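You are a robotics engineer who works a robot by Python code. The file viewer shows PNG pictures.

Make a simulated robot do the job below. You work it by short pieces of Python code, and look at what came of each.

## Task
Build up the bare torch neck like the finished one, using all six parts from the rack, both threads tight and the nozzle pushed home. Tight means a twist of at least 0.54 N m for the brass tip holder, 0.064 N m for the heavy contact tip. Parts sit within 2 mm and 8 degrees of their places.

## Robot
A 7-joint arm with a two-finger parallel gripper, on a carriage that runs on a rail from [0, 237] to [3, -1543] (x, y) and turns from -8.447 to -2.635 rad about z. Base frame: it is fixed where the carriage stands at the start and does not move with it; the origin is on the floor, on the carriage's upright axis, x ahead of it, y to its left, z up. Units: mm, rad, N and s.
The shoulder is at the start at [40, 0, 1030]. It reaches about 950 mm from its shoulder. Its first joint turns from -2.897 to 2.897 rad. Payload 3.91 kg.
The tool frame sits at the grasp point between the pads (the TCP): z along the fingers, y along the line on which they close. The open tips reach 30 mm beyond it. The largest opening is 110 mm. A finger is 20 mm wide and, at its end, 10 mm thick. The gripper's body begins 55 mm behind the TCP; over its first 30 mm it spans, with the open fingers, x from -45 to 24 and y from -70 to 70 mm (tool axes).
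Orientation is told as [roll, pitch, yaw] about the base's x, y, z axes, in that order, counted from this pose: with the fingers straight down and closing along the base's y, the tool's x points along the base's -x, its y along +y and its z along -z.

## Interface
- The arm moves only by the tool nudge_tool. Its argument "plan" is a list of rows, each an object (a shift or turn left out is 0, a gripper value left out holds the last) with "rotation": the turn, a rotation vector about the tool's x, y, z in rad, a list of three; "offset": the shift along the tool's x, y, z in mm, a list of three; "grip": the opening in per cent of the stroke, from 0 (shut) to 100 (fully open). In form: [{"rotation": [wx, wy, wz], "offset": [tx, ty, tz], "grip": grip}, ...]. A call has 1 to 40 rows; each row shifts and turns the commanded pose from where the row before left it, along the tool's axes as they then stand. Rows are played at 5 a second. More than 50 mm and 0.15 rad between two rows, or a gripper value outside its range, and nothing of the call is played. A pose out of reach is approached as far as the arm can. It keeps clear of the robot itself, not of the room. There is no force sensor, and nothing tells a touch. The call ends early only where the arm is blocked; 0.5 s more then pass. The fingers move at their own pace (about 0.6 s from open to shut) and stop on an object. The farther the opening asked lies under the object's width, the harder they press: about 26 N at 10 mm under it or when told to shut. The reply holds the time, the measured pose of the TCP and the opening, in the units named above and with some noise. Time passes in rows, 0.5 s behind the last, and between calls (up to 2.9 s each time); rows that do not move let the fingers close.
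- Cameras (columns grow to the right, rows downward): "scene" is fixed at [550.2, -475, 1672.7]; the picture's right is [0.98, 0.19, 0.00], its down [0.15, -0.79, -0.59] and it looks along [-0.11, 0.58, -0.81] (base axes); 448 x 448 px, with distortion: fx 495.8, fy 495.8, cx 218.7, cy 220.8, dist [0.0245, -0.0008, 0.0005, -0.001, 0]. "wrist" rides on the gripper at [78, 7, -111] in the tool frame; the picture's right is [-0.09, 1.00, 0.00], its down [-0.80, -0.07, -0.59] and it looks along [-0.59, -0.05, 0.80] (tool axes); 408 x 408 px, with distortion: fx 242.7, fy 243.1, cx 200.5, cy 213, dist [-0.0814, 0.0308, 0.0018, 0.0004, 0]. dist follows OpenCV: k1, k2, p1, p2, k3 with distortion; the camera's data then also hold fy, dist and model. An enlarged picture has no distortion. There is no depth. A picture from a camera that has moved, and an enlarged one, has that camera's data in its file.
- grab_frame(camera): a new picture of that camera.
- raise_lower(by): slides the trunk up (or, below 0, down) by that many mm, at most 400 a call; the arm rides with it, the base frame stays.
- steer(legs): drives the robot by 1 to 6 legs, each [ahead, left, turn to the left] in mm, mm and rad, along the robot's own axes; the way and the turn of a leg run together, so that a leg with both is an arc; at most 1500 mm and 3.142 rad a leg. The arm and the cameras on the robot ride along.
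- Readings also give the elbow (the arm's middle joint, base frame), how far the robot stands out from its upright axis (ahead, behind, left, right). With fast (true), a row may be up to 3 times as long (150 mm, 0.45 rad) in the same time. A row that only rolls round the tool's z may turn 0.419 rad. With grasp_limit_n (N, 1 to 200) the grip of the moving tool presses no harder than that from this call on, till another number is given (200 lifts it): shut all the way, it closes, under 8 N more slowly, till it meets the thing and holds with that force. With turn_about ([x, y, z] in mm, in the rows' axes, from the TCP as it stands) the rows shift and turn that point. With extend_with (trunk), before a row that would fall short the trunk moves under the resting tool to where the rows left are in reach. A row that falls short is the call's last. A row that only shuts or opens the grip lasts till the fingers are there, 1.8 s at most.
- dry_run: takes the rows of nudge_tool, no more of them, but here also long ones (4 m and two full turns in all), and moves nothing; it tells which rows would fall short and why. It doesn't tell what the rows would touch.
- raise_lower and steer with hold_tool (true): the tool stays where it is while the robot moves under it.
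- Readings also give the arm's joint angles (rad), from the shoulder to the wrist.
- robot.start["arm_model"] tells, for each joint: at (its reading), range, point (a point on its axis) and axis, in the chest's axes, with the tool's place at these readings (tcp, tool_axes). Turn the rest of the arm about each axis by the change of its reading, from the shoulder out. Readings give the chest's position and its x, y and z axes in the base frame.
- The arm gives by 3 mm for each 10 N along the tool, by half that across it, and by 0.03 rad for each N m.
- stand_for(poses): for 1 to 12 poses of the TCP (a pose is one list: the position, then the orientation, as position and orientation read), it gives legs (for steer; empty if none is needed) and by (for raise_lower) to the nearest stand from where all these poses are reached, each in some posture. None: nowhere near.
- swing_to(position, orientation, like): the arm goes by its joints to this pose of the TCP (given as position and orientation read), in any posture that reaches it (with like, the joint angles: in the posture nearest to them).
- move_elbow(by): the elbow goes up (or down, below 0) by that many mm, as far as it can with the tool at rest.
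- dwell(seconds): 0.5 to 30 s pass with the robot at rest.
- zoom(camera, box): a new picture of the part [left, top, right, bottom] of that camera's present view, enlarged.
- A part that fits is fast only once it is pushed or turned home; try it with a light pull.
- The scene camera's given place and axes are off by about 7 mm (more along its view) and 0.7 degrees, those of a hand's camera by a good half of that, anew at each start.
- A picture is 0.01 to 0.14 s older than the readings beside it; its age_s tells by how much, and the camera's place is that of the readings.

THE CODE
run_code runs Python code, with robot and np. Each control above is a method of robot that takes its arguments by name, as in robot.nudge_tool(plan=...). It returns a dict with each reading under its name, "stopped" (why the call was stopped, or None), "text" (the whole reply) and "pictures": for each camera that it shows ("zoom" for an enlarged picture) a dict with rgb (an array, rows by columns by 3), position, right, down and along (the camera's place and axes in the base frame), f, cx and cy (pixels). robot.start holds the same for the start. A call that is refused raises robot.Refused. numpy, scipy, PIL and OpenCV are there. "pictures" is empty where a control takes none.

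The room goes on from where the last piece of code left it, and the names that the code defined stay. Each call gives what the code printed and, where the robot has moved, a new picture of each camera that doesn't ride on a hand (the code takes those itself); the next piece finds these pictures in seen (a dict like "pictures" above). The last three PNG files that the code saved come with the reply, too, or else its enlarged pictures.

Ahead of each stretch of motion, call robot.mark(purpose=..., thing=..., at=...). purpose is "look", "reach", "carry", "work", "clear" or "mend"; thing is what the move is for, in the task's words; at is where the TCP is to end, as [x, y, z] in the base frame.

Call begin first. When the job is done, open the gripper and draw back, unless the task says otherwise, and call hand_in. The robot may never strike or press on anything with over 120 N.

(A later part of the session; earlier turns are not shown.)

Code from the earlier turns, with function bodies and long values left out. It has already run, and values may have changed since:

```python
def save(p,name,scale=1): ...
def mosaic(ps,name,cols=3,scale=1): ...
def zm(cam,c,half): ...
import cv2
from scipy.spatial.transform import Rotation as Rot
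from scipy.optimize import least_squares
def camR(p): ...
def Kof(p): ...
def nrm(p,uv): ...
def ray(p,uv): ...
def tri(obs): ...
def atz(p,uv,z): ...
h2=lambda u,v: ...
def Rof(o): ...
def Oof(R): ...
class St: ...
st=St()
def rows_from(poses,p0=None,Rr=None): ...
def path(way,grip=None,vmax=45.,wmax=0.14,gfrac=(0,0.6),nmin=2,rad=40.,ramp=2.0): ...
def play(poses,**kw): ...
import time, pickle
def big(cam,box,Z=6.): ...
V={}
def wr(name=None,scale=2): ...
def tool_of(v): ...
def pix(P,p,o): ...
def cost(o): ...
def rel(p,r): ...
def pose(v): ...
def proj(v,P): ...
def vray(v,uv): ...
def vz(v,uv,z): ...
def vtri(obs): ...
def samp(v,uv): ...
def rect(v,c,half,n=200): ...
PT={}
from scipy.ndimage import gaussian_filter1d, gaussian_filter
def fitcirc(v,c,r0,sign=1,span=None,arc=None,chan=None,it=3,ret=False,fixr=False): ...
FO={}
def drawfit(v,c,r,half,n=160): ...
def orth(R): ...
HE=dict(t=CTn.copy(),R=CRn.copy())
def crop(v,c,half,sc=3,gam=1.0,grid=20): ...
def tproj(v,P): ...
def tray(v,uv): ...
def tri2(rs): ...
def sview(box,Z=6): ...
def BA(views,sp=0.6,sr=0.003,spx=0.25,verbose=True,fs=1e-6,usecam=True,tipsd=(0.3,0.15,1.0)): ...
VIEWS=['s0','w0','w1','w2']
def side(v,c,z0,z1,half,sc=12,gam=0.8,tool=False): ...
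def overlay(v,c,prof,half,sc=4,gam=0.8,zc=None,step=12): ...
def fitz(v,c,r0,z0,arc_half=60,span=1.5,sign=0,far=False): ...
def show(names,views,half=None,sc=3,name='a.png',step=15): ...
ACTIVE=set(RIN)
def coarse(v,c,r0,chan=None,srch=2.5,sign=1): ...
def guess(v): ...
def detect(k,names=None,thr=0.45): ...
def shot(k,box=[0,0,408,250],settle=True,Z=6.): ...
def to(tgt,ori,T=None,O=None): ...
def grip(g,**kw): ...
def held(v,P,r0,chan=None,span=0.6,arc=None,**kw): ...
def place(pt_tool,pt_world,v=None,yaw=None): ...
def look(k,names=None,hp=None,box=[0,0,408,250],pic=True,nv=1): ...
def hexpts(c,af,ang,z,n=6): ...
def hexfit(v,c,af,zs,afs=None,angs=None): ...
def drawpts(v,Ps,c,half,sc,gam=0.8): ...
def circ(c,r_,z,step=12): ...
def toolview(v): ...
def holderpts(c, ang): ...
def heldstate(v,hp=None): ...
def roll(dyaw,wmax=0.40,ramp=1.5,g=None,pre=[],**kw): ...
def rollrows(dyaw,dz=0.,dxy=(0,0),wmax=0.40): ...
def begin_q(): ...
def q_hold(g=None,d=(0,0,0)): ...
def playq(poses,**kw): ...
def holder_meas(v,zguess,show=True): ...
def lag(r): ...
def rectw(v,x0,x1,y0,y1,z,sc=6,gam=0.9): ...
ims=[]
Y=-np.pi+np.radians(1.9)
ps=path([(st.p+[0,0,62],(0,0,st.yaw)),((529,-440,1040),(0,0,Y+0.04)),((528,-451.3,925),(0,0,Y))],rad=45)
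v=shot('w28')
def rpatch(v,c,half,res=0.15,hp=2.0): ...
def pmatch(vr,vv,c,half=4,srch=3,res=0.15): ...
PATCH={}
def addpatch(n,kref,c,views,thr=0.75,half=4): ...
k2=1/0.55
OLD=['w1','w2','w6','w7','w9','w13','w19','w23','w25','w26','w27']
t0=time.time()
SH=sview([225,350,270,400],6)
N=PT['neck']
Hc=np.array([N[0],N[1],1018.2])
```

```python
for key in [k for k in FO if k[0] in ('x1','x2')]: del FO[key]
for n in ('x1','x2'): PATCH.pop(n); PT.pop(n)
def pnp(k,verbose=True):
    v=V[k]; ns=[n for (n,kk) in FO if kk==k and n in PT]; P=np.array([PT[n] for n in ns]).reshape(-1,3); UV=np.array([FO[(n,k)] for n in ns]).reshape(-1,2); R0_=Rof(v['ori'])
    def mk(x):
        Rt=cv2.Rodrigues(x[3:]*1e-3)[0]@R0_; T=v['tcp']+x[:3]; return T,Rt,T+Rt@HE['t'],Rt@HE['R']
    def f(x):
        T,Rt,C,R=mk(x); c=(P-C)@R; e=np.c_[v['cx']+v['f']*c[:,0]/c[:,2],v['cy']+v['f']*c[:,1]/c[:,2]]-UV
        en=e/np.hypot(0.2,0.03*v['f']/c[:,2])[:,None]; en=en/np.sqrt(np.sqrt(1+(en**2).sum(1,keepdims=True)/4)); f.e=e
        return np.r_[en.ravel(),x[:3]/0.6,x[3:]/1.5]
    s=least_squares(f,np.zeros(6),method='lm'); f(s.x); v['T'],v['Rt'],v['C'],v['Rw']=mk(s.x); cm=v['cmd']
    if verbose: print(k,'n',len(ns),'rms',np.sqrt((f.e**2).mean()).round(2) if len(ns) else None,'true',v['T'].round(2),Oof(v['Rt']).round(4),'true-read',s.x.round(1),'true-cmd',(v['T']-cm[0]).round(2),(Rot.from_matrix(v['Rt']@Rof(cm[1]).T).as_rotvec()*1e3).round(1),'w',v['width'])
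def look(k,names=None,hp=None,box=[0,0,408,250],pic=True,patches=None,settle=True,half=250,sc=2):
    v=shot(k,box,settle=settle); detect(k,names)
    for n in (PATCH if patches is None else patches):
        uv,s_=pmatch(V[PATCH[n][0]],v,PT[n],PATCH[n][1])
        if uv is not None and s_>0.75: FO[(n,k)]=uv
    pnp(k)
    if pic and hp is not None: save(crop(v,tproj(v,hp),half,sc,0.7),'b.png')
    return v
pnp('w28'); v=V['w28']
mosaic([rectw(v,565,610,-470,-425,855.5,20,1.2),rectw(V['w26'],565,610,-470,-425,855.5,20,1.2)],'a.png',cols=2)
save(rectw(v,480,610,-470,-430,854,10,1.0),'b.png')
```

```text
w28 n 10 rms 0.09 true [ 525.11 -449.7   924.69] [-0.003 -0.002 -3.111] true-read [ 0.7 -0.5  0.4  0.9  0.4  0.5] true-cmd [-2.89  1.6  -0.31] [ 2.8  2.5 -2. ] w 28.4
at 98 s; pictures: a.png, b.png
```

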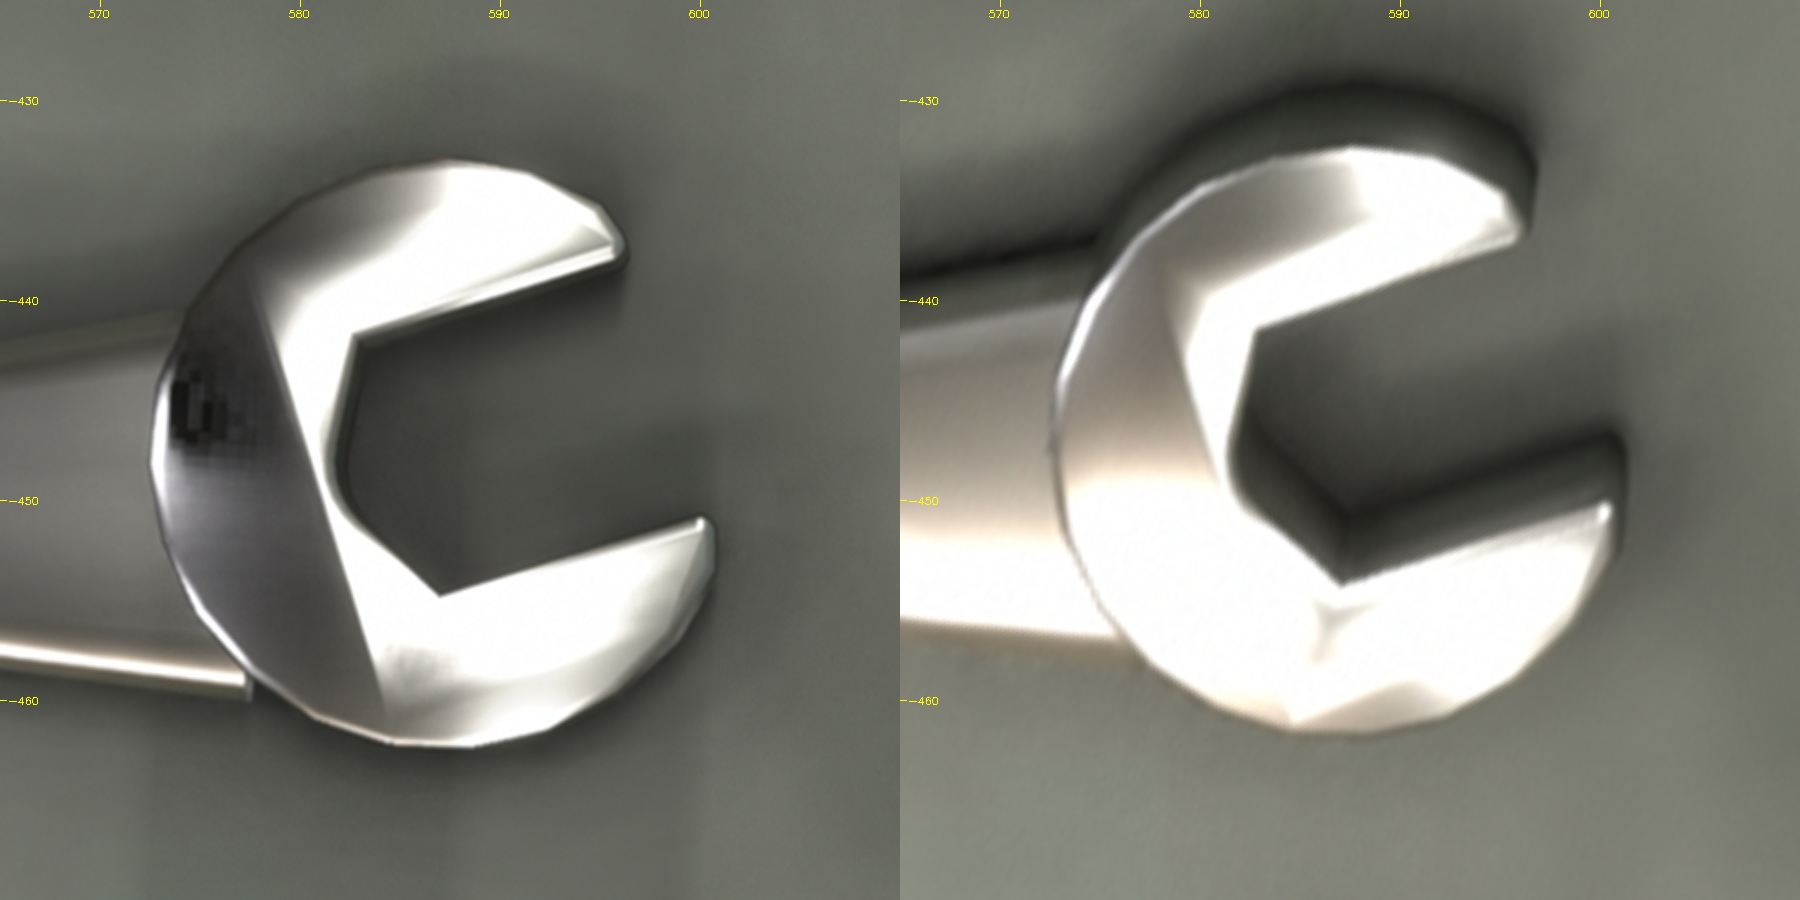

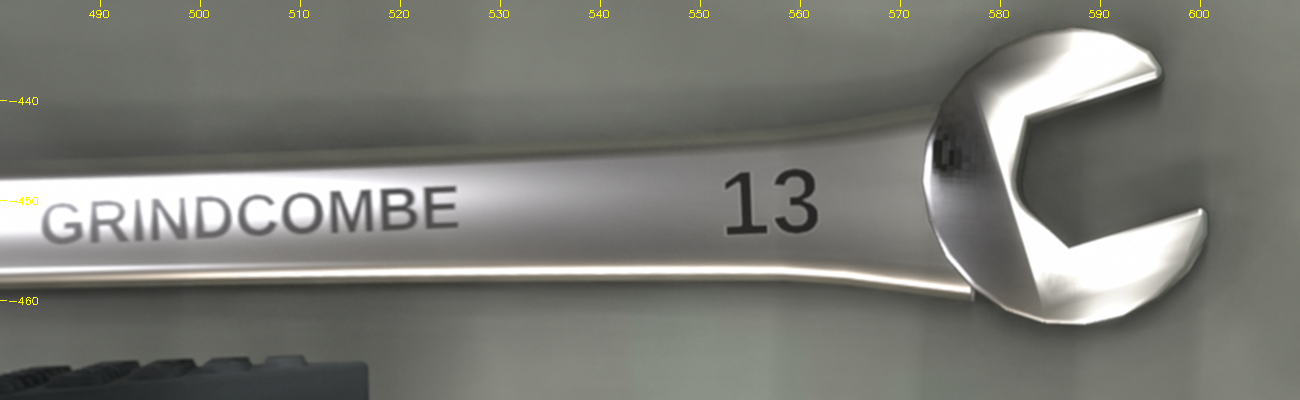

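```python
SPG=np.array([527,-451.1,849.35+0.9])
play(path([place(HE['tip']*[0,0,1],SPG,v,yaw=-np.pi+np.radians(1.9))],vmax=16,ramp=2.5))
v=look('w29',names=['tip'],hp=[20,0,28],half=450,sc=1)
print('tip',v['T']+v['Rt']@HE['tip'])
```

```text
t 99.0 cmd [ 529.97 -452.78  881.74] [ 0.     0.    -3.108] | meas [528.8, -452.2, 882.2] [-0.002, -0.002, -3.111] w 28.4 q [0.325, 1.131, -0.923, 1.105, 0.857, 1.274, 1.943] chest [0.2, -0.5, 1029.0]  
[]
w29 n 8 rms 0.56 true [ 529.01 -452.26  881.54] [-0.003 -0.002 -3.111] true-read [ 0.2 -0.2 -0.6  0.9 -0.2  0.5] true-cmd [-0.96  0.52 -0.2 ] [ 2.8  1.8 -2. ] w 28.4
tip [ 528.647 -452.204  850.357]
at 99 s; pictures: scene, b.png
```

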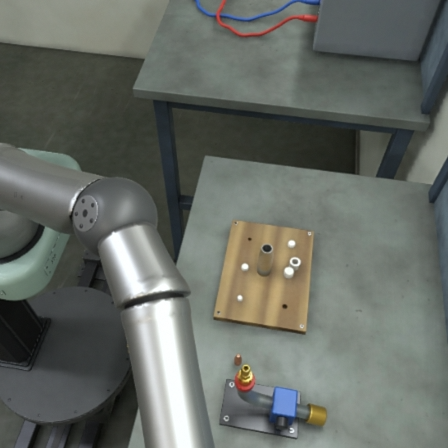

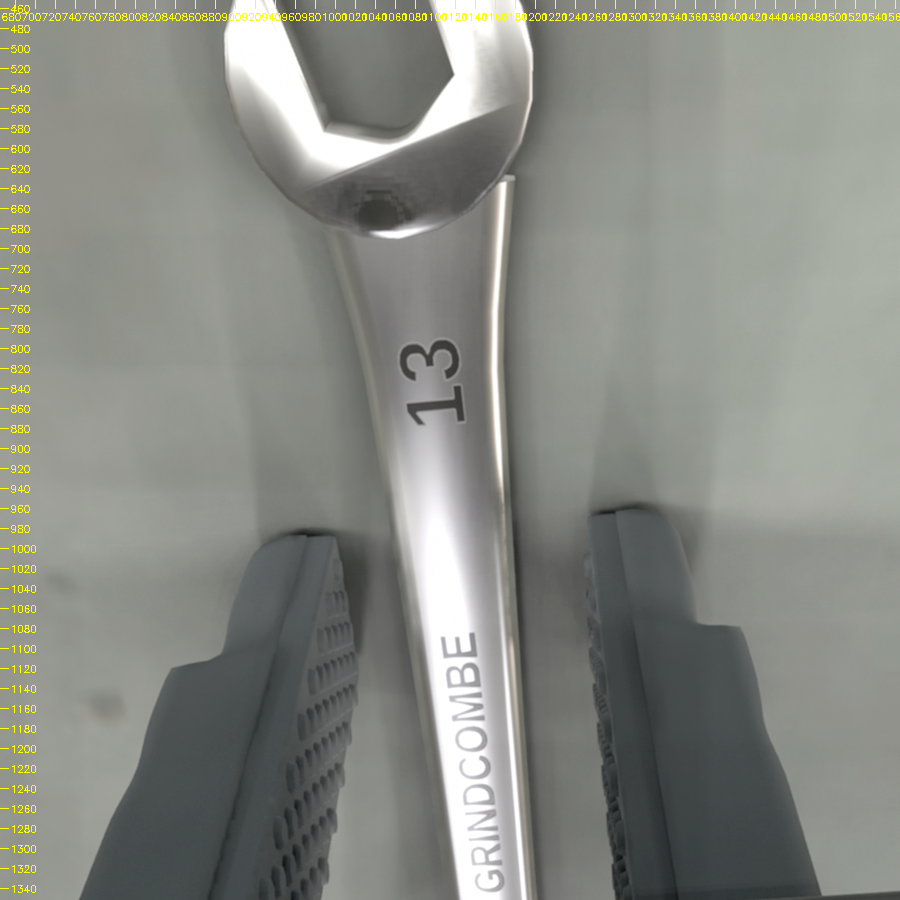

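```python
PATCH.pop('x0'); SPOSE=(st.p.copy(),st.yaw,v['T'].copy())
grip(0)
v=look('w30',names=['tip'],pic=False)
def rectt(v,x0,x1,y0,y1,z,sc=20,gam=1.1):
    """tool plane z; picture: tool x to the right, tool y downward"""
    return rectw(toolview(v),x0,x1,-y1,-y0,-z,sc,gam)
mosaic([rectt(V['w29'],40,80,-22,18,26.5),rectt(v,40,80,-22,18,26.5)],'a.png',cols=2)
```

```text
t 100.0 cmd [ 529.97 -452.78  881.74] [ 0.     0.    -3.108] | meas [528.8, -452.1, 882.1] [-0.002, -0.002, -3.111] w 13.3 q [0.325, 1.131, -0.923, 1.107, 0.857, 1.272, 1.943] chest [0.2, -0.4, 1029.0]  
[]
w30 n 7 rms 0.5 true [ 528.94 -452.28  881.53] [-0.003 -0.001 -3.111] true-read [ 0.1 -0.2 -0.6  0.9 -0.8 -0.5] true-cmd [-1.03  0.51 -0.21] [ 2.9  1.2 -3.1] w 13.3
at 101 s; pictures: scene, a.png
```

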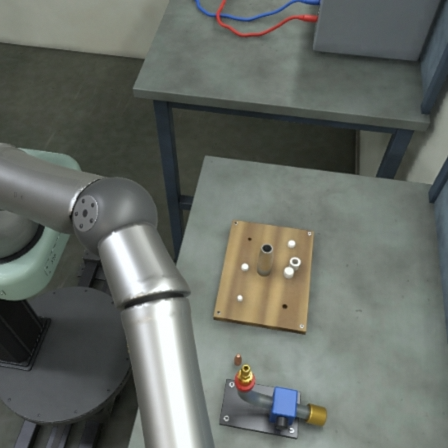

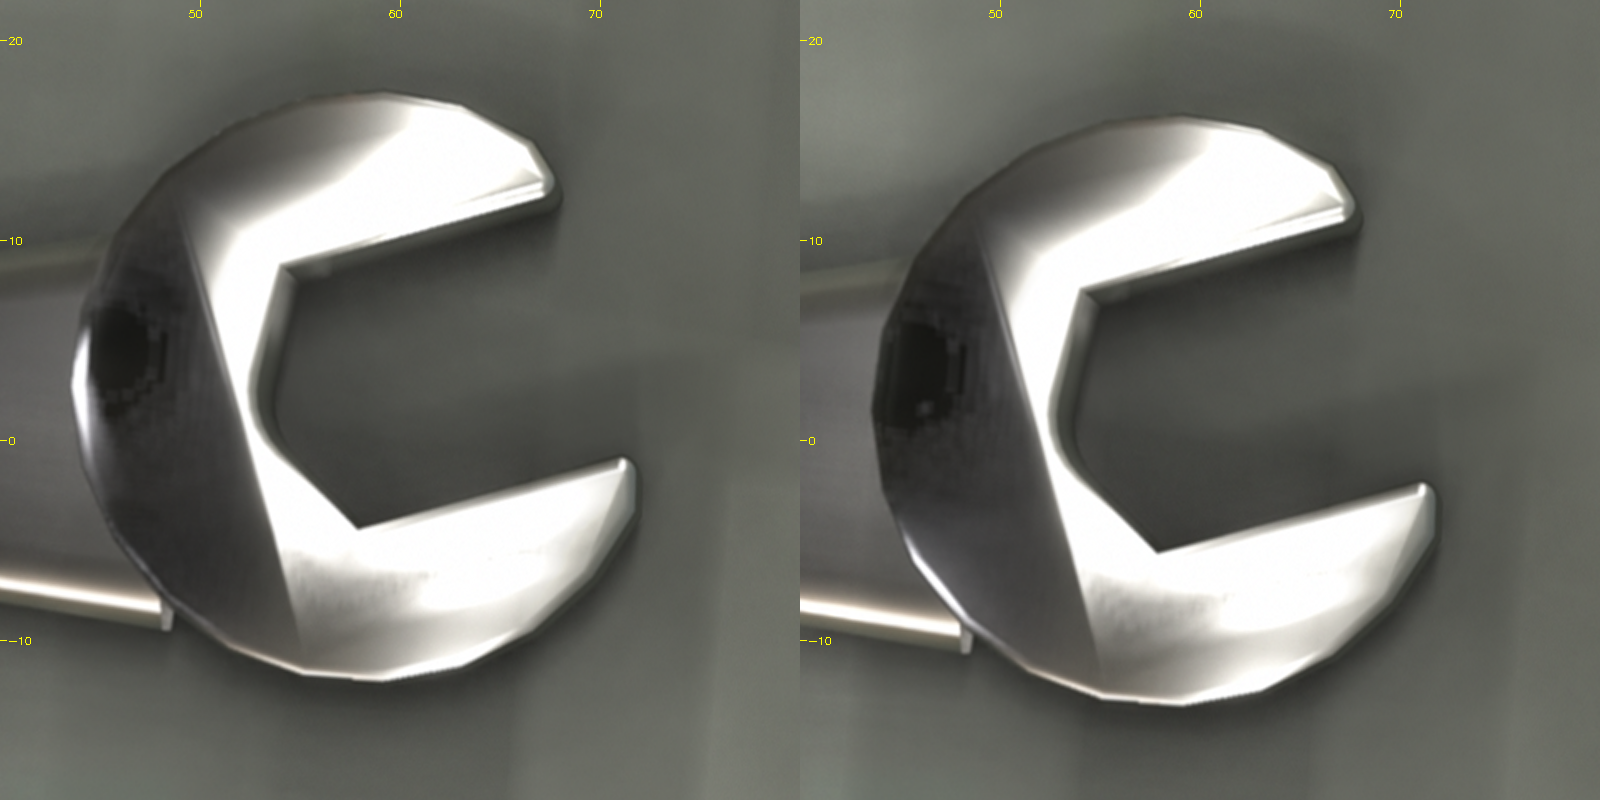

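```python
JC=np.array([60.42,-2.13,29.3]); JA=np.radians(14.8); N=PT['neck'].copy()
JD=np.radians(63.5); Y=JD-JA-np.pi; u=np.array([np.cos(JD),np.sin(JD),0]); HX=np.array([N[0],N[1],997.4])
dl=np.array([-1.3,0.9,-0.1]); tg=HX-21*u-Rof((0,0,Y))@JC-dl; print(tg,Y)
robot.mark(purpose='carry',thing='spanner',at=[float(a) for a in (tg+21*u).round(1)])
ps=path([(st.p+[0,0,70],(0,0,st.yaw)),(tg-55*u+[0,0,4],(0,0,Y-0.04)),(tg,(0,0,Y))],rad=45,vmax=35,ramp=2.5)
print(len(ps),robot.dry_run(plan=rows_from(ps))['text'])
play(ps)
v=look('w31',names=ACTIVE-{'neck'},pic=False); save(v,'a.png',0.55)
mosaic([rectt(V['w30'],40,95,-25,18,26.5,16),rectt(v,40,95,-25,18,26.5,16)],'b.png',cols=2)
print('hex in tool',v['Rt'].T@(HX-v['T']))
```

```text
[ 500.18  -308.981 1026.8  ] -2.2916173078685547
11 every row is in reach
t 103.1 cmd [ 500.18 -308.98 1026.8 ] [ 0.     0.    -2.292] | meas [498.2, -307.3, 1027.1] [-0.005, 0.003, -2.294] w 13.3 q [-0.026, 0.665, -0.948, 1.52, 0.559, 1.251, 1.292] chest [-0.3, 1.1, 1030.6]  
[('pNW', 'x', 0.38), ('pSW', 0.91, [-0.3, 1.1])]
w31 n 7 rms 0.35 true [ 498.06 -308.68 1026.31] [-0.004  0.004 -2.294] true-read [ 0.1 -1.2 -0.7  0.2 -1.3  0.2] true-cmd [-2.12  0.3  -0.49] [ 5.8  0.5 -2.2] w 13.3
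hex in tool [81.579 -7.33  29.268]
at 104 s; pictures: scene, a.png, b.png
```

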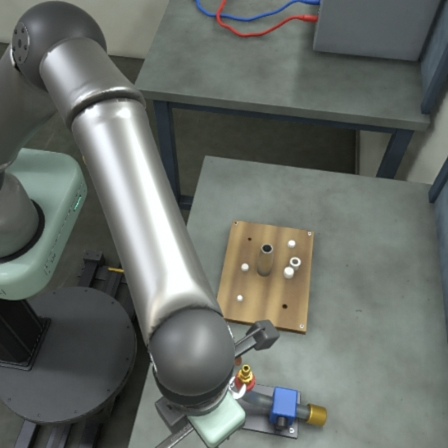

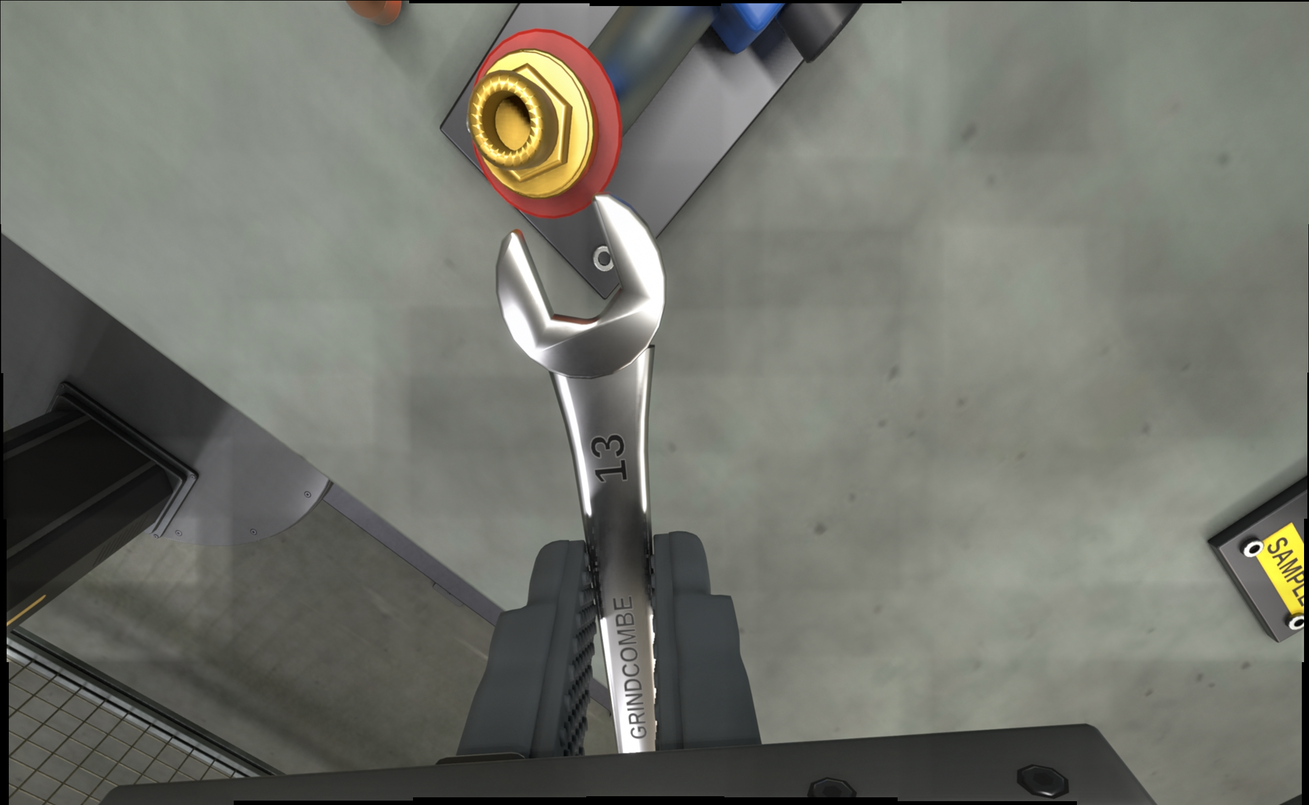

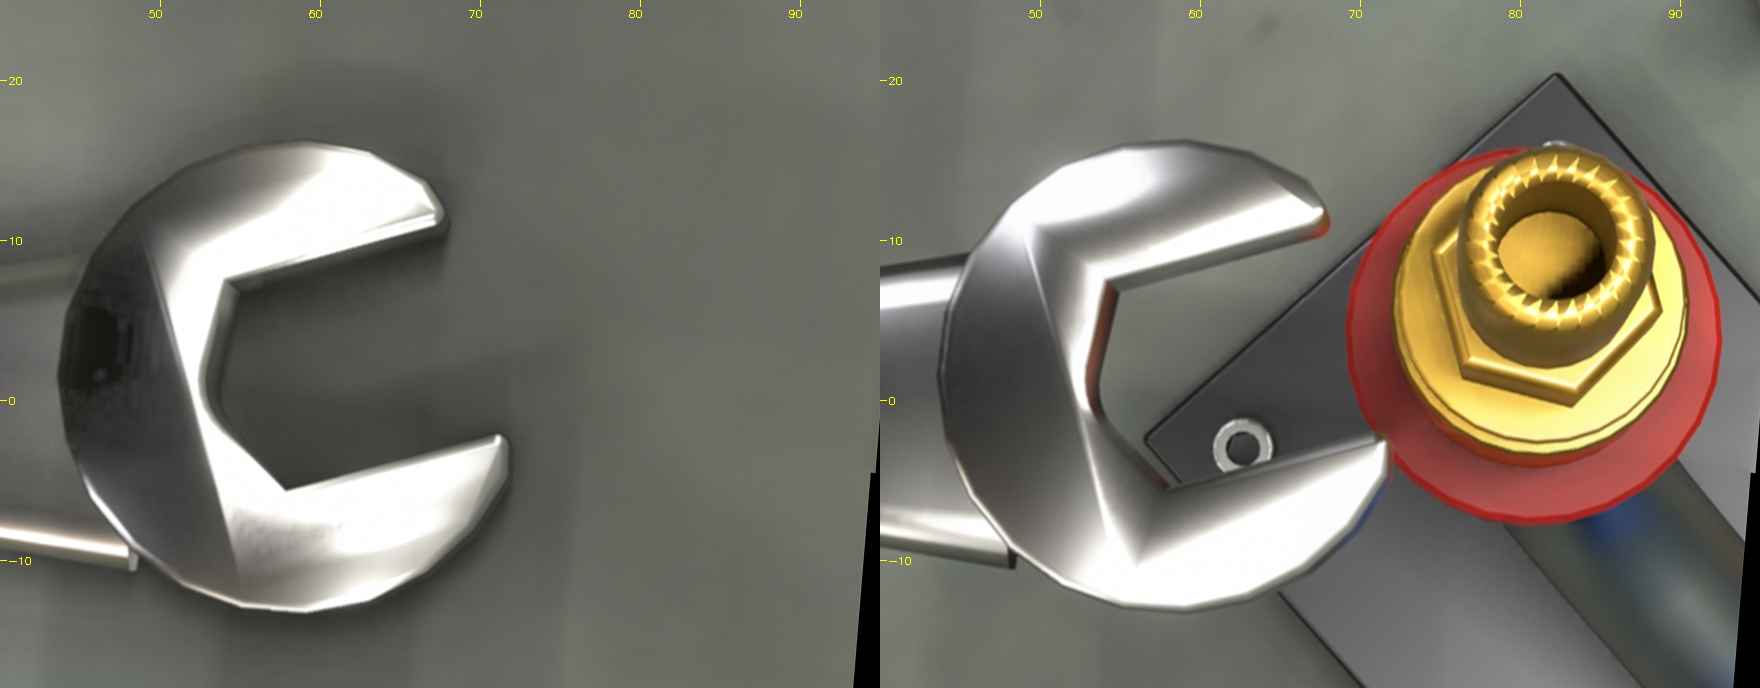

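```python
def hex_tool(v):
    tv=toolview(v); c=(v['Rt'].T@(np.array([N[0],N[1],992.35])-v['T']))*[1,-1,-1]
    return tv,c
tv,c=hex_tool(v); print('predicted flange centre',c)
print('flange',fitcirc(tv,c,9.35,sign=-1,span=0.7,arc=[(150,380)]))
print('top',fitcirc(tv,c+[0,0,25.4],3.3,span=0.5))
print('hex',hexfit(tv,c,12.4,[c[2]+9.3]),'jaw in tool',np.degrees(JA))
play(path([place(JC,HX-13*u,v),place(JC,HX-7*u,v)],vmax=3.5,ramp=1.2,rad=2))
v=look('w32',names=ACTIVE-{'neck'},pic=False)
save(rectt(v,40,95,-25,18,26.5,18),'b.png')
d=v['Rt'].T@(HX-v['T'])-JC; print('hex - jaw centre: along',d[0]*np.cos(JA)-d[1]*np.sin(JA),'across',-d[0]*np.sin(JA)-d[1]*np.cos(JA),'z',d[2])
```

```text
predicted flange centre [ 81.558   7.309 -34.318]
flange (array([ 81.523,   7.314, -34.318]), np.float64(9.322415668101023), 0.016256643777566526)
top (array([81.49 ,  7.632, -8.918]), np.float64(3.525224228881107), 0.04913291074690914)
hex (150.4003143310547, np.float64(-25.01828764945883), np.float64(46.5), 12.4) jaw in tool 14.800000000000002
t 105.1 cmd [ 507.16 -295.94 1026.94] [ 0.     0.    -2.292] | meas [504.6, -294.5, 1027.7] [-0.005, 0.001, -2.292] w 13.3 q [-0.054, 0.661, -0.948, 1.52, 0.555, 1.253, 1.318] chest [-0.4, 1.1, 1030.6]  
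[('pNW', 0.95, [-1.2, 0.9]), ('pSE', 0.58, [-1.3, 0.9]), ('pSW', 'x', 0.41), ('tip', 0.94, [-1.1, 0.9])]
w32 n 9 rms 0.19 true [ 505.64 -295.82 1027.68] [-0.005  0.004 -2.291] true-read [ 0.9 -1.3 -0.   2.3 -1.9  0.6] true-cmd [-1.52  0.12  0.74] [6.3 1.2 0.3] w 13.3
hex - jaw centre: along 6.85108392368342 across 0.4425559965300143 z 1.2643495734344583
at 106 s; pictures: scene, b.png
```

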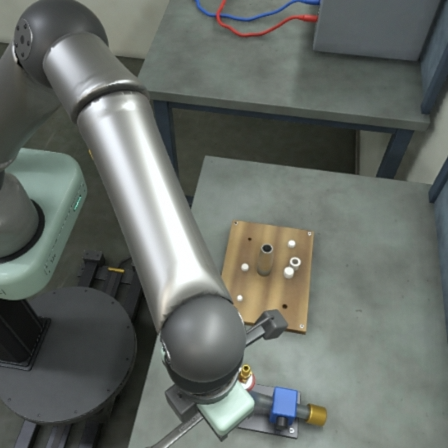

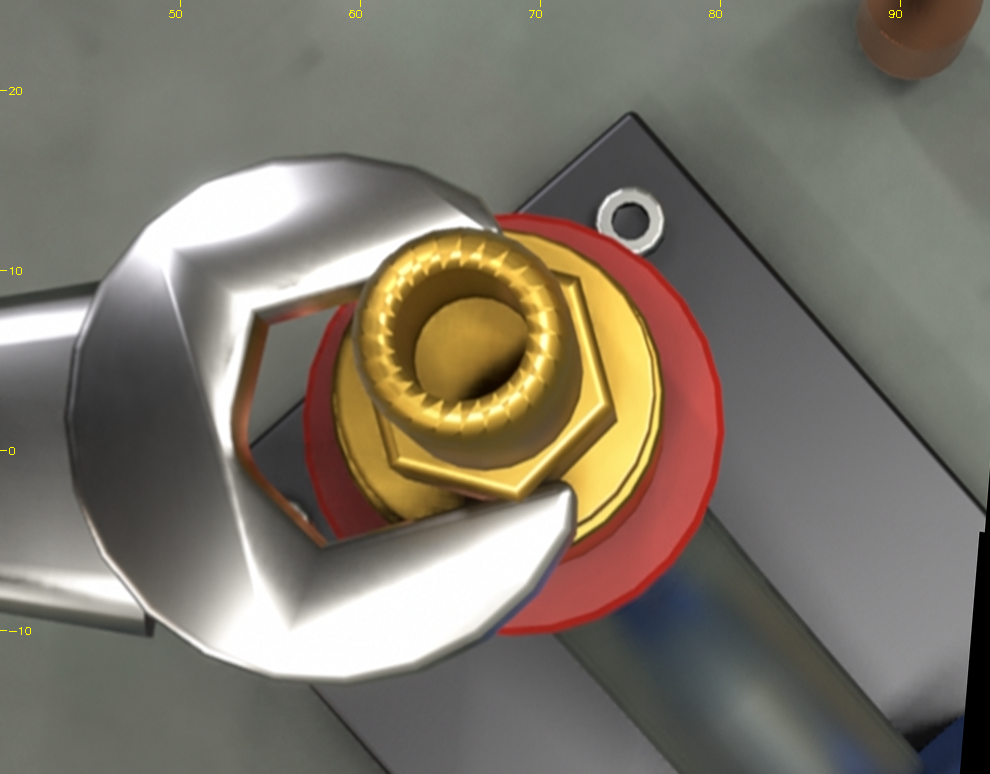

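```python
def jawrel(v):
    d=v['Rt'].T@(HX-v['T'])-JC; print('hex - jaw centre: along',round(d[0]*np.cos(JA)-d[1]*np.sin(JA),2),'across',round(-d[0]*np.sin(JA)-d[1]*np.cos(JA),2),'z',round(d[2],2))
play(path([place(JC,HX-0.6*u+[0,0,0.2],v)],vmax=3,ramp=1.2))
v=look('w33',names=ACTIVE-{'neck'},pic=False)
save(rectt(v,40,95,-25,18,26.5,18),'b.png'); jawrel(v)
```

```text
t 106.7 cmd [ 509.55 -290.14 1025.91] [ 0.     0.    -2.292] | meas [508.1, -289.3, 1026.0] [-0.005, 0.002, -2.296] w 13.3 q [-0.07, 0.658, -0.949, 1.531, 0.555, 1.244, 1.333] chest [-0.3, 0.9, 1030.6]  
[('pNW', 0.95, [-0.4, 0.4]), ('pSE', 0.49, [-0.4, 0.4]), ('pSW', 'x', 0.17), ('tip', 0.95, [-0.3, 0.3])]
w33 n 9 rms 0.15 true [ 508.08 -289.68 1026.07] [-0.004  0.004 -2.297] true-read [-0.  -0.4  0.1  0.2 -2.1 -0.6] true-cmd [-1.47  0.46  0.15] [ 5.   0.3 -5. ] w 13.3
hex - jaw centre: along 0.37 across 0.24 z -0.41
at 107 s; pictures: scene, b.png
```

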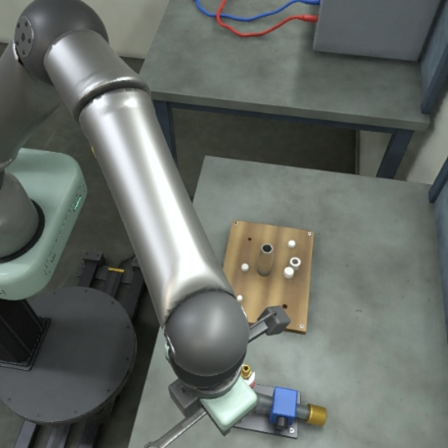

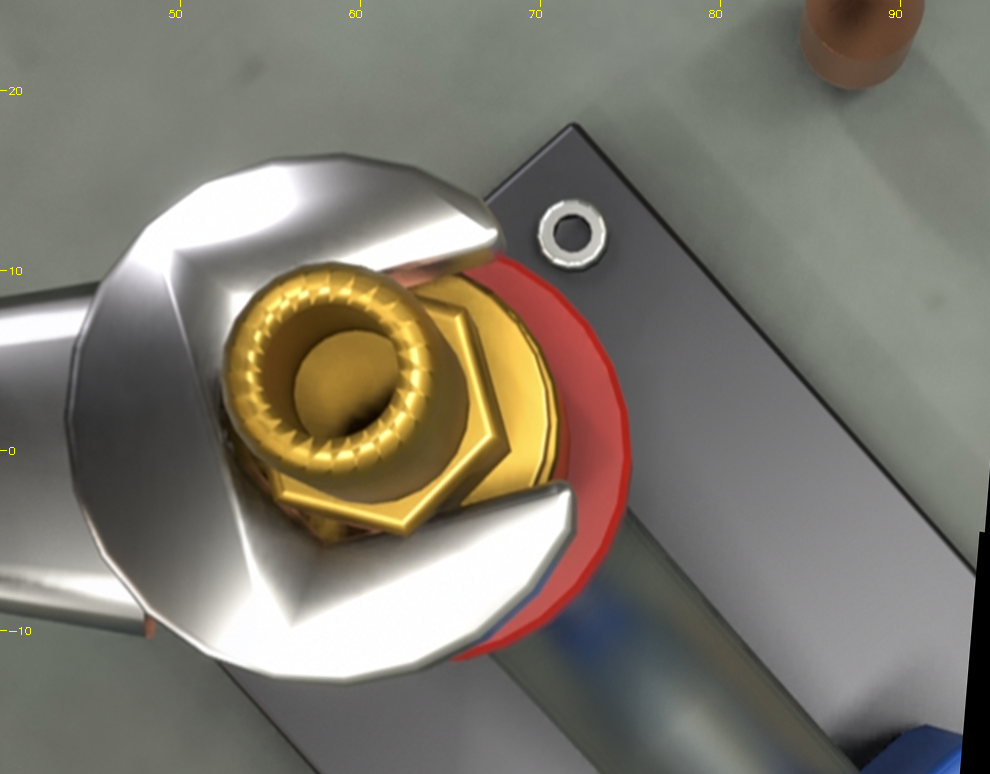

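```python
HT=v['Rt'].T@(HX-v['T']); PC=st.p+st.R@HT; V33=v; DL0=v['T']-st.p; Y0=st.yaw; YT0=Oof(v['Rt'])[2]
def swing(deg,step=3.):
    n=max(2,int(np.ceil(abs(deg)/step))); ps=[]
    for a in np.linspace(0,np.radians(deg),n+1)[1:]:
        R=Rof((0,0,st.yaw+a)); ps.append((PC-R@HT,R,None))
    st.pend_yaw=st.yaw+np.radians(deg); return play(ps)
def hexang(v):
    I=gaussian_filter(v['fl'].mean(2),1.0); c=np.array([N[0],N[1],0]); out=[]
    # world hexagon fitted on its bright top edge, over the part that the stem doesn't hide
    C=v['C']; best=[]
    for ang in np.radians(np.arange(-40,20,0.25)):
        P=hexpts(c,12.45,ang,1001.65,20); m=((P[:,:2]-c[:2])@((C[:2]-c[:2])/np.linalg.norm(C[:2]-c[:2])))>-1.0
        uv=proj(v,P[m]); best.append((float(cv2.remap(I,uv[None,:,0].astype(np.float32),uv[None,:,1].astype(np.float32),cv2.INTER_LINEAR).mean()),np.degrees(ang)))
    return max(best)
def spanshift(v,ref):
    o=[]
    for c in ([54,7.5],[71.3,-2.2],[67.3,11]):
        a=rectt(ref,c[0]-3,c[0]+3,-c[1]-3,-c[1]+3,26.5,20,1.0); o.append(a)
        o.append(rectt(v,c[0]-3,c[0]+3,-c[1]-3,-c[1]+3,26.5,20,1.0))
    return o
def report(v):
    d=v['T']-st.p-DL0; tang=Rof((0,0,st.yaw))@np.array([0,1.,0]); dy=Oof(v['Rt'])[2]-YT0-(st.yaw-Y0)
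    print('cmd turn',np.degrees(st.yaw-Y0).round(1),'give across',(d@tang).round(2),'along',(d@(Rof((0,0,st.yaw))@np.array([1.,0,0]))).round(2),'yaw give',round(dy,4),'hex',np.round(hexang(v),2)); jawrel(v)
print(hexang(V['w31']),hexang(V['w32']),hexang(V['w33']))
robot.mark(purpose='work',thing='brass tip holder',at=[float(a) for a in (PC-Rof((0,0,st.yaw-0.25))@HT).round(1)])
swing(-8)
v=look('w34',names=ACTIVE-{'neck'},pic=False); report(v)
mosaic([rectt(V33,25,80,-20,18,26.5,16),rectt(v,25,80,-20,18,26.5,16)],'b.png',cols=2)
```

```text
(152.7857208251953, np.float64(-28.25)) (132.86883544921875, np.float64(-33.5)) (127.18907928466797, np.float64(-9.0))
t 108.0 cmd [ 503.35 -284.36 1025.91] [ 0.     0.    -2.431] | meas [503.8, -284.3, 1025.3] [0.004, 0.002, -2.421] w 13.3 q [-0.119, 0.66, -1.009, 1.566, 0.581, 1.237, 1.435] chest [0.8, -0.2, 1029.7]  
[('pNW', 0.95, [0.9, 0.3]), ('pSE', 'x', 0.36), ('pSW', 'x', 0.15), ('sSW', 0.91, [0.8, -0.0]), ('tip', 0.95, [0.9, 0.2])]
w34 n 10 rms 0.2 true [ 502.69 -284.6  1025.97] [ 0.005  0.002 -2.423] true-read [-1.1 -0.3  0.7 -0.2 -0.7 -2.2] true-cmd [-0.66 -0.24  0.06] [-1.9 -4.9  8. ] w 13.3
cmd turn -8.0 give across 1.06 along 0.16 yaw give 0.013 hex [126.21 -11.5 ]
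hex - jaw centre: along 0.44 across 0.77 z -0.59
at 109 s; pictures: scene, b.png
```

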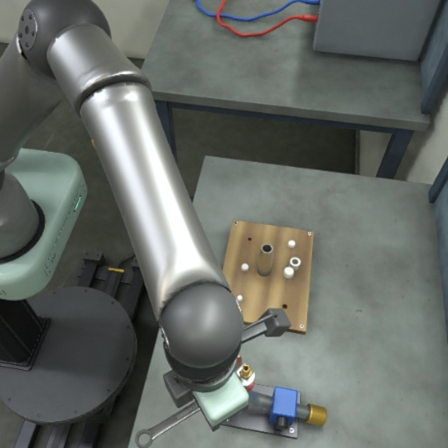

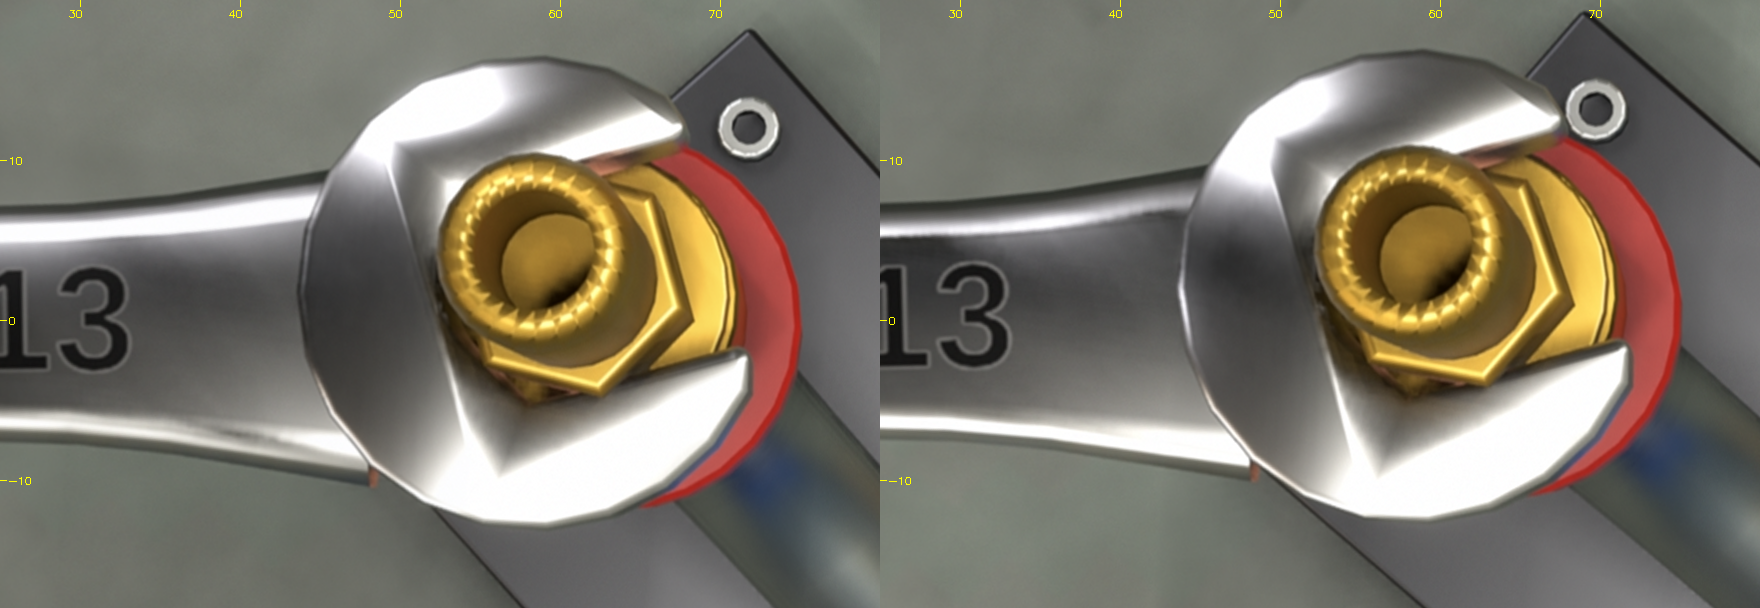

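```python
def hexang(v,guess=3.5,z=1001.6):
    """angle of the drawn flats from the outer edge of the faces turned to the camera"""
    c=np.array([N[0],N[1]]); dC=v['C'][:2]-c; ac=np.arctan2(dC[1],dC[0]); out=[]
    for k in range(6):
        a=np.radians(guess+60*k)
        if np.cos(a-ac)<0.25: continue
        n_=np.array([np.cos(a),np.sin(a)]); t_=np.array([-n_[1],n_[0]]); ss=np.arange(-2.6,2.61,0.2); rr=np.arange(5.6,7.0,0.02)
        P=c+ss[:,None,None]*t_+rr[None,:,None]*n_; P=np.concatenate([P,np.full(P.shape[:2]+(1,),z)],-1)
        I=gaussian_filter1d(samp(v,proj(v,P)).mean(2),3,axis=1)
        best=[]
        for sl in np.radians(np.arange(-9,9.01,0.1)):
            prof=np.mean([np.interp(rr+s_*np.tan(sl),rr,I[i]) for i,s_ in enumerate(ss)],0); best.append((np.abs(np.gradient(prof))[12:-12].max(),guess-np.degrees(sl)))
        out.append(round(float(max(best)[1]),1))
    return out
for k in ('w31','w32','w33','w34'): print(k,hexang(V[k]))
swing(-5)
v=look('w35',names=ACTIVE-{'neck'},pic=False)
def report(v,guess=0):
    d=v['T']-st.p-DL0; tang=Rof((0,0,st.yaw))@np.array([0,1.,0]); dy=Oof(v['Rt'])[2]-YT0-(st.yaw-Y0)
    print('cmd turn',np.degrees(st.yaw-Y0).round(1),'give across',(d@tang).round(2),'along',(d@(Rof((0,0,st.yaw))@np.array([1.,0,0]))).round(2),'yaw give',round(dy,4),'hex',hexang(v,guess)); jawrel(v)
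report(v,-2)
mosaic([rectt(V['w34'],25,80,-20,18,26.5,16),rectt(v,25,80,-20,18,26.5,16)],'b.png',cols=2)
```

```text
w31 [4.0, 3.5, 4.1]
w32 [3.9, 4.0, 3.9]
w33 [4.0, 3.5, 4.4]
w34 [0.3, 0.0, 0.8]
t 109.3 cmd [ 499.9  -280.33 1025.91] [ 0.     0.    -2.518] | meas [500.2, -281.7, 1026.2] [0.002, 0.001, -2.509] w 13.3 q [-0.141, 0.658, -1.03, 1.583, 0.59, 1.236, 1.513] chest [0.8, -0.4, 1029.8]  
[('pNW', 0.8, [0.6, -0.3]), ('pSW', 'x', 0.14), ('sSW', 0.91, [0.5, -0.1]), ('tip', 0.94, [0.6, -0.3])]
w35 n 10 rms 0.22 true [ 499.53 -281.12 1025.75] [ 0.003  0.004 -2.51 ] true-read [-0.6  0.5 -0.3 -0.7  0.3  0.2] true-cmd [-0.37 -0.79 -0.16] [-0.2 -5.5  8.7] w 13.3
cmd turn -13.0 give across 1.66 along 0.16 yaw give 0.0137 hex [-3.9, -4.1, -3.9]
hex - jaw centre: along 0.54 across 1.29 z -0.69
at 110 s; pictures: scene, b.png
```

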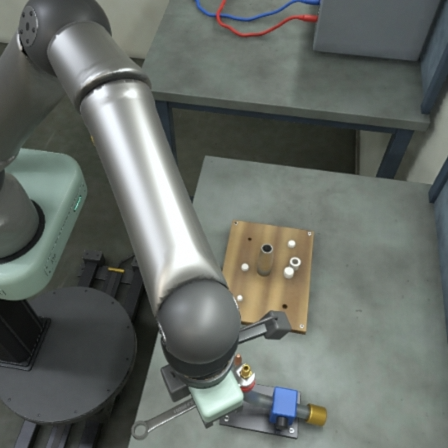

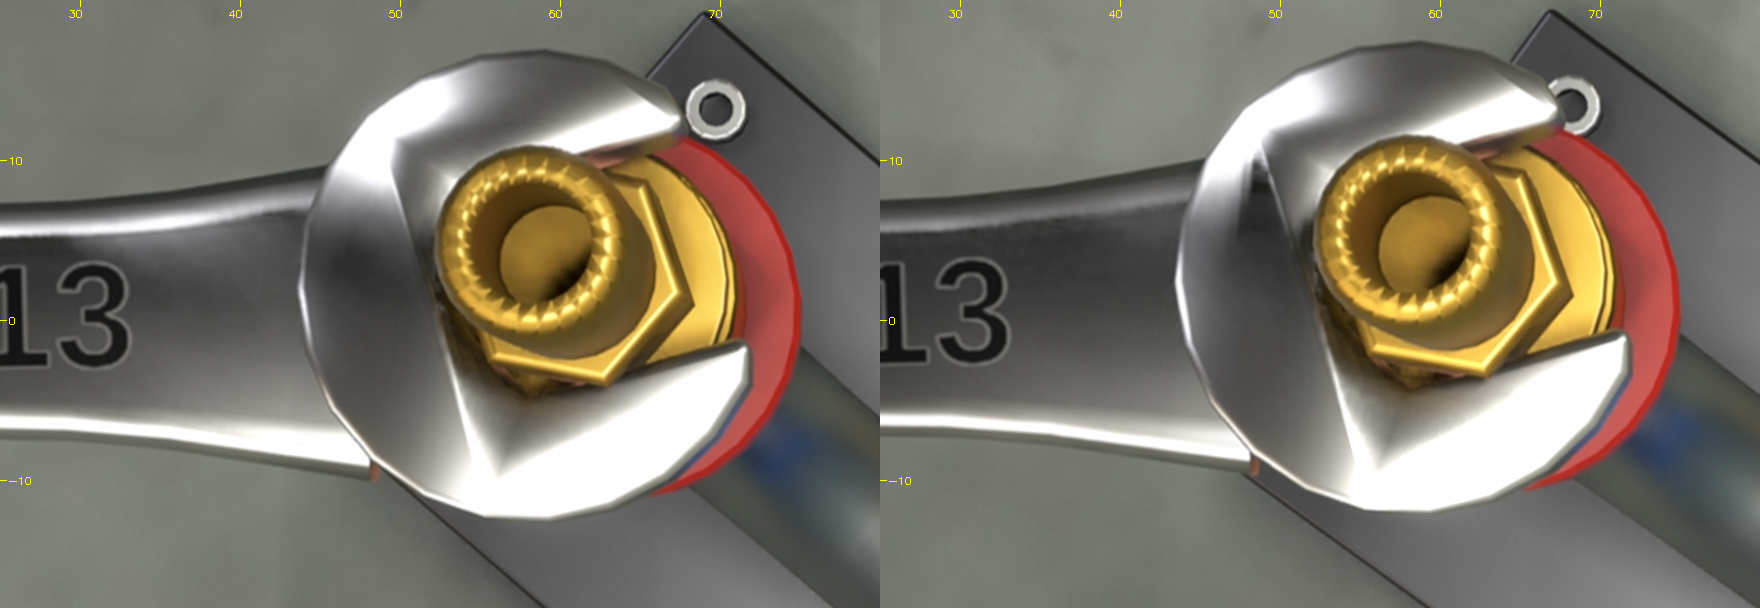

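```python
swing(-5)
v=look('w36',names=ACTIVE-{'neck'},pic=False); report(v,-7)
mosaic([rectt(V['w35'],25,80,-20,18,26.5,12),rectt(v,25,80,-20,18,26.5,12)],'b.png',cols=2)
```

```text
t 110.5 cmd [ 496.82 -276.02 1025.91] [ 0.     0.    -2.606] | meas [497.8, -276.9, 1025.8] [0.007, 0.001, -2.59] w 13.4 q [-0.164, 0.658, -1.052, 1.6, 0.597, 1.234, 1.592] chest [0.8, -0.5, 1029.8]  
[('pNW', 'x', 0.3), ('pSW', 'x', 0.31), ('sSW', 0.91, [0.8, -0.2]), ('tip', 0.94, [0.8, 0.1])]
w36 n 9 rms 0.15 true [ 496.76 -277.29 1025.66] [ 0.005  0.002 -2.594] true-read [-0.9 -0.4 -0.   2.3  0.1 -1.5] true-cmd [-0.06 -1.27 -0.25] [-3.2 -4.3 12.2] w 13.4
cmd turn -18.0 give across 2.21 along 0.33 yaw give 0.0172 hex [-8.7, -8.7, -8.4]
hex - jaw centre: along 0.58 across 1.69 z -0.93
at 111 s; pictures: scene, b.png
```

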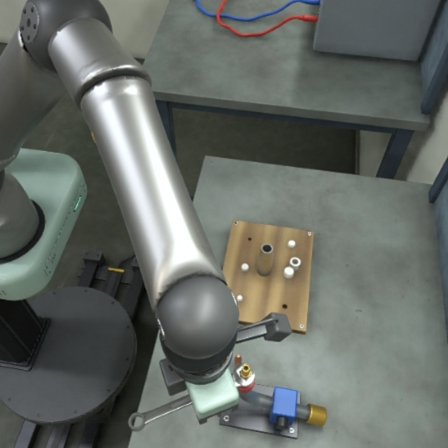

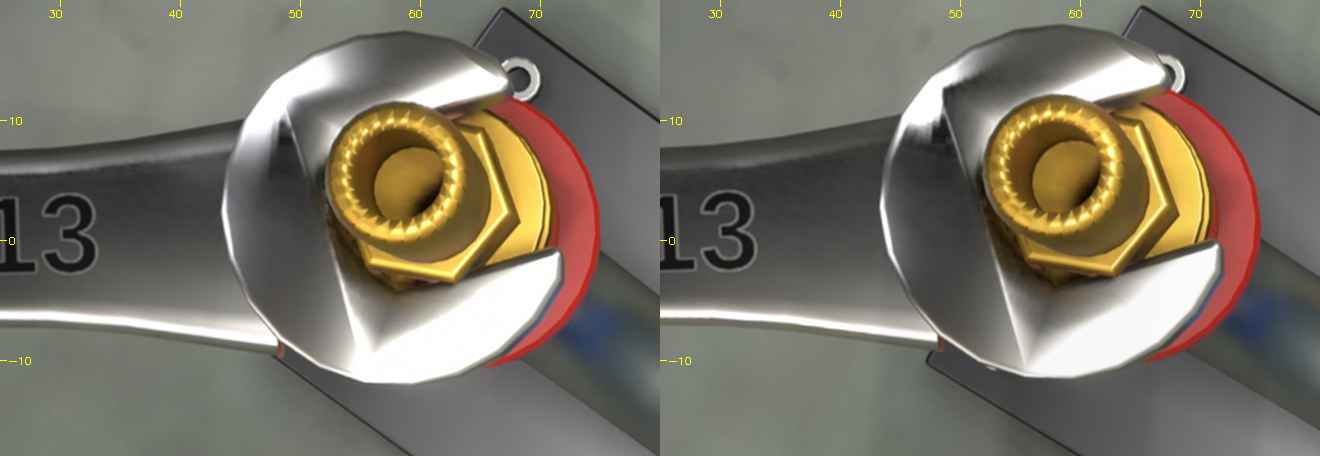

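```python
swing(-4)
v=look('w37',names=ACTIVE-{'neck'},pic=False); report(v,-12)
mosaic([rectt(V['w36'],25,80,-20,18,26.5,12),rectt(v,25,80,-20,18,26.5,12)],'b.png',cols=2)
```

```text
t 111.7 cmd [ 494.64 -272.38 1025.91] [ 0.     0.    -2.676] | meas [495.3, -275.1, 1025.6] [0.006, 0.002, -2.659] w 13.7 q [-0.182, 0.658, -1.07, 1.613, 0.604, 1.232, 1.653] chest [0.7, -0.5, 1029.8]  
[('pNW', 'x', 0.08), ('pSW', 'x', 0.3), ('sSW', 0.91, [0.7, -1.2]), ('tip', 0.95, [0.5, -1.1])]
w37 n 9 rms 0.18 true [ 494.92 -274.29 1025.76] [ 0.005  0.003 -2.659] true-read [-0.4  0.9  0.2  0.7 -0.2  1.5] true-cmd [ 0.28 -1.91 -0.15] [-3.7 -4.8 16. ] w 13.7
cmd turn -22.0 give across 2.91 along 0.5 yaw give 0.021 hex [-11.5, -11.5, -11.5]
hex - jaw centre: along 0.56 across 2.21 z -0.81
at 112 s; pictures: scene, b.png
```

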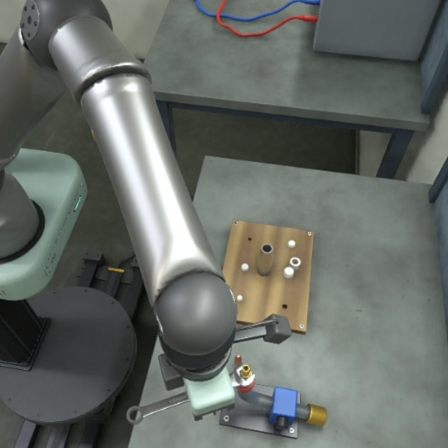

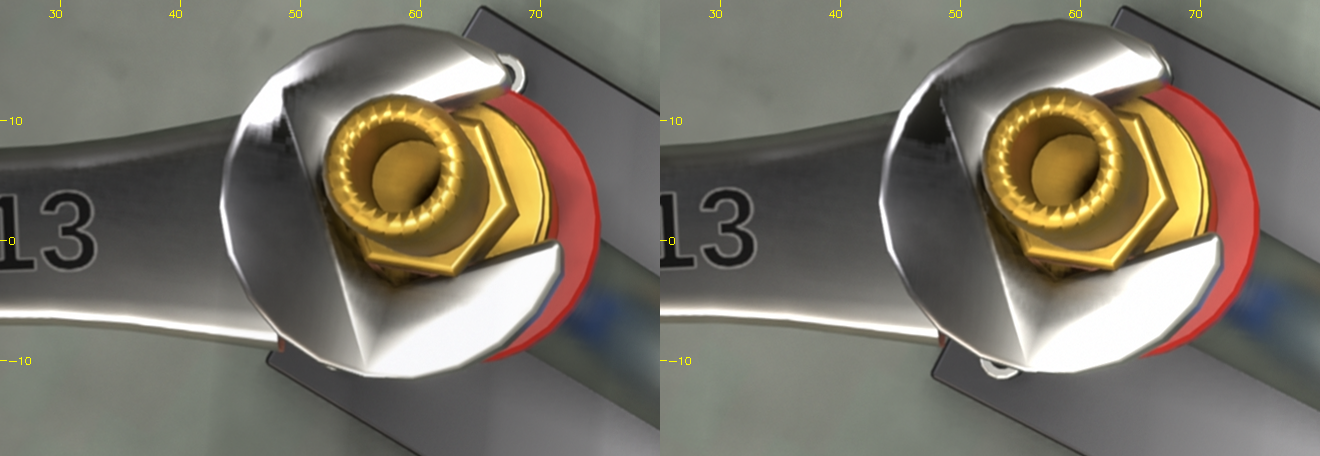

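```python
robot.mark(purpose='clear',thing='spanner',at=[float(a) for a in (PC-Rof((0,0,st.yaw+0.11))@HT).round(1)])
swing(6.3)
v=look('w38',names=ACTIVE-{'neck'},pic=False); report(v,-12)
mosaic([rectt(V['w33'],25,80,-20,18,26.5,16),rectt(v,25,80,-20,18,26.5,16)],'b.png',cols=2)
```

```text
t 113.1 cmd [ 498.19 -278.03 1025.91] [ 0.     0.    -2.566] | meas [496.8, -276.9, 1024.5] [0.001, -0.002, -2.573] w 13.3 q [-0.155, 0.658, -1.044, 1.595, 0.59, 1.237, 1.576] chest [0.4, -0.1, 1029.8]  
[('pNW', 'x', 0.45), ('pSW', 'x', 0.29), ('sSW', 0.91, [0.2, -0.4]), ('tip', 0.94, [0.0, 0.0])]
w38 n 9 rms 0.14 true [ 496.88 -277.49 1025.77] [ 0.001 -0.001 -2.571] true-read [-0.  -0.5  1.4  0.5 -1.4 -0.1] true-cmd [-1.32  0.55 -0.14] [-1.4 -0.3 -5.5] w 13.3
cmd turn -15.7 give across 0.01 along 0.18 yaw give -0.0005 hex [-11.4, -11.5, -11.2]
hex - jaw centre: along 0.41 across 0.46 z -0.97
at 114 s; pictures: scene, b.png
```

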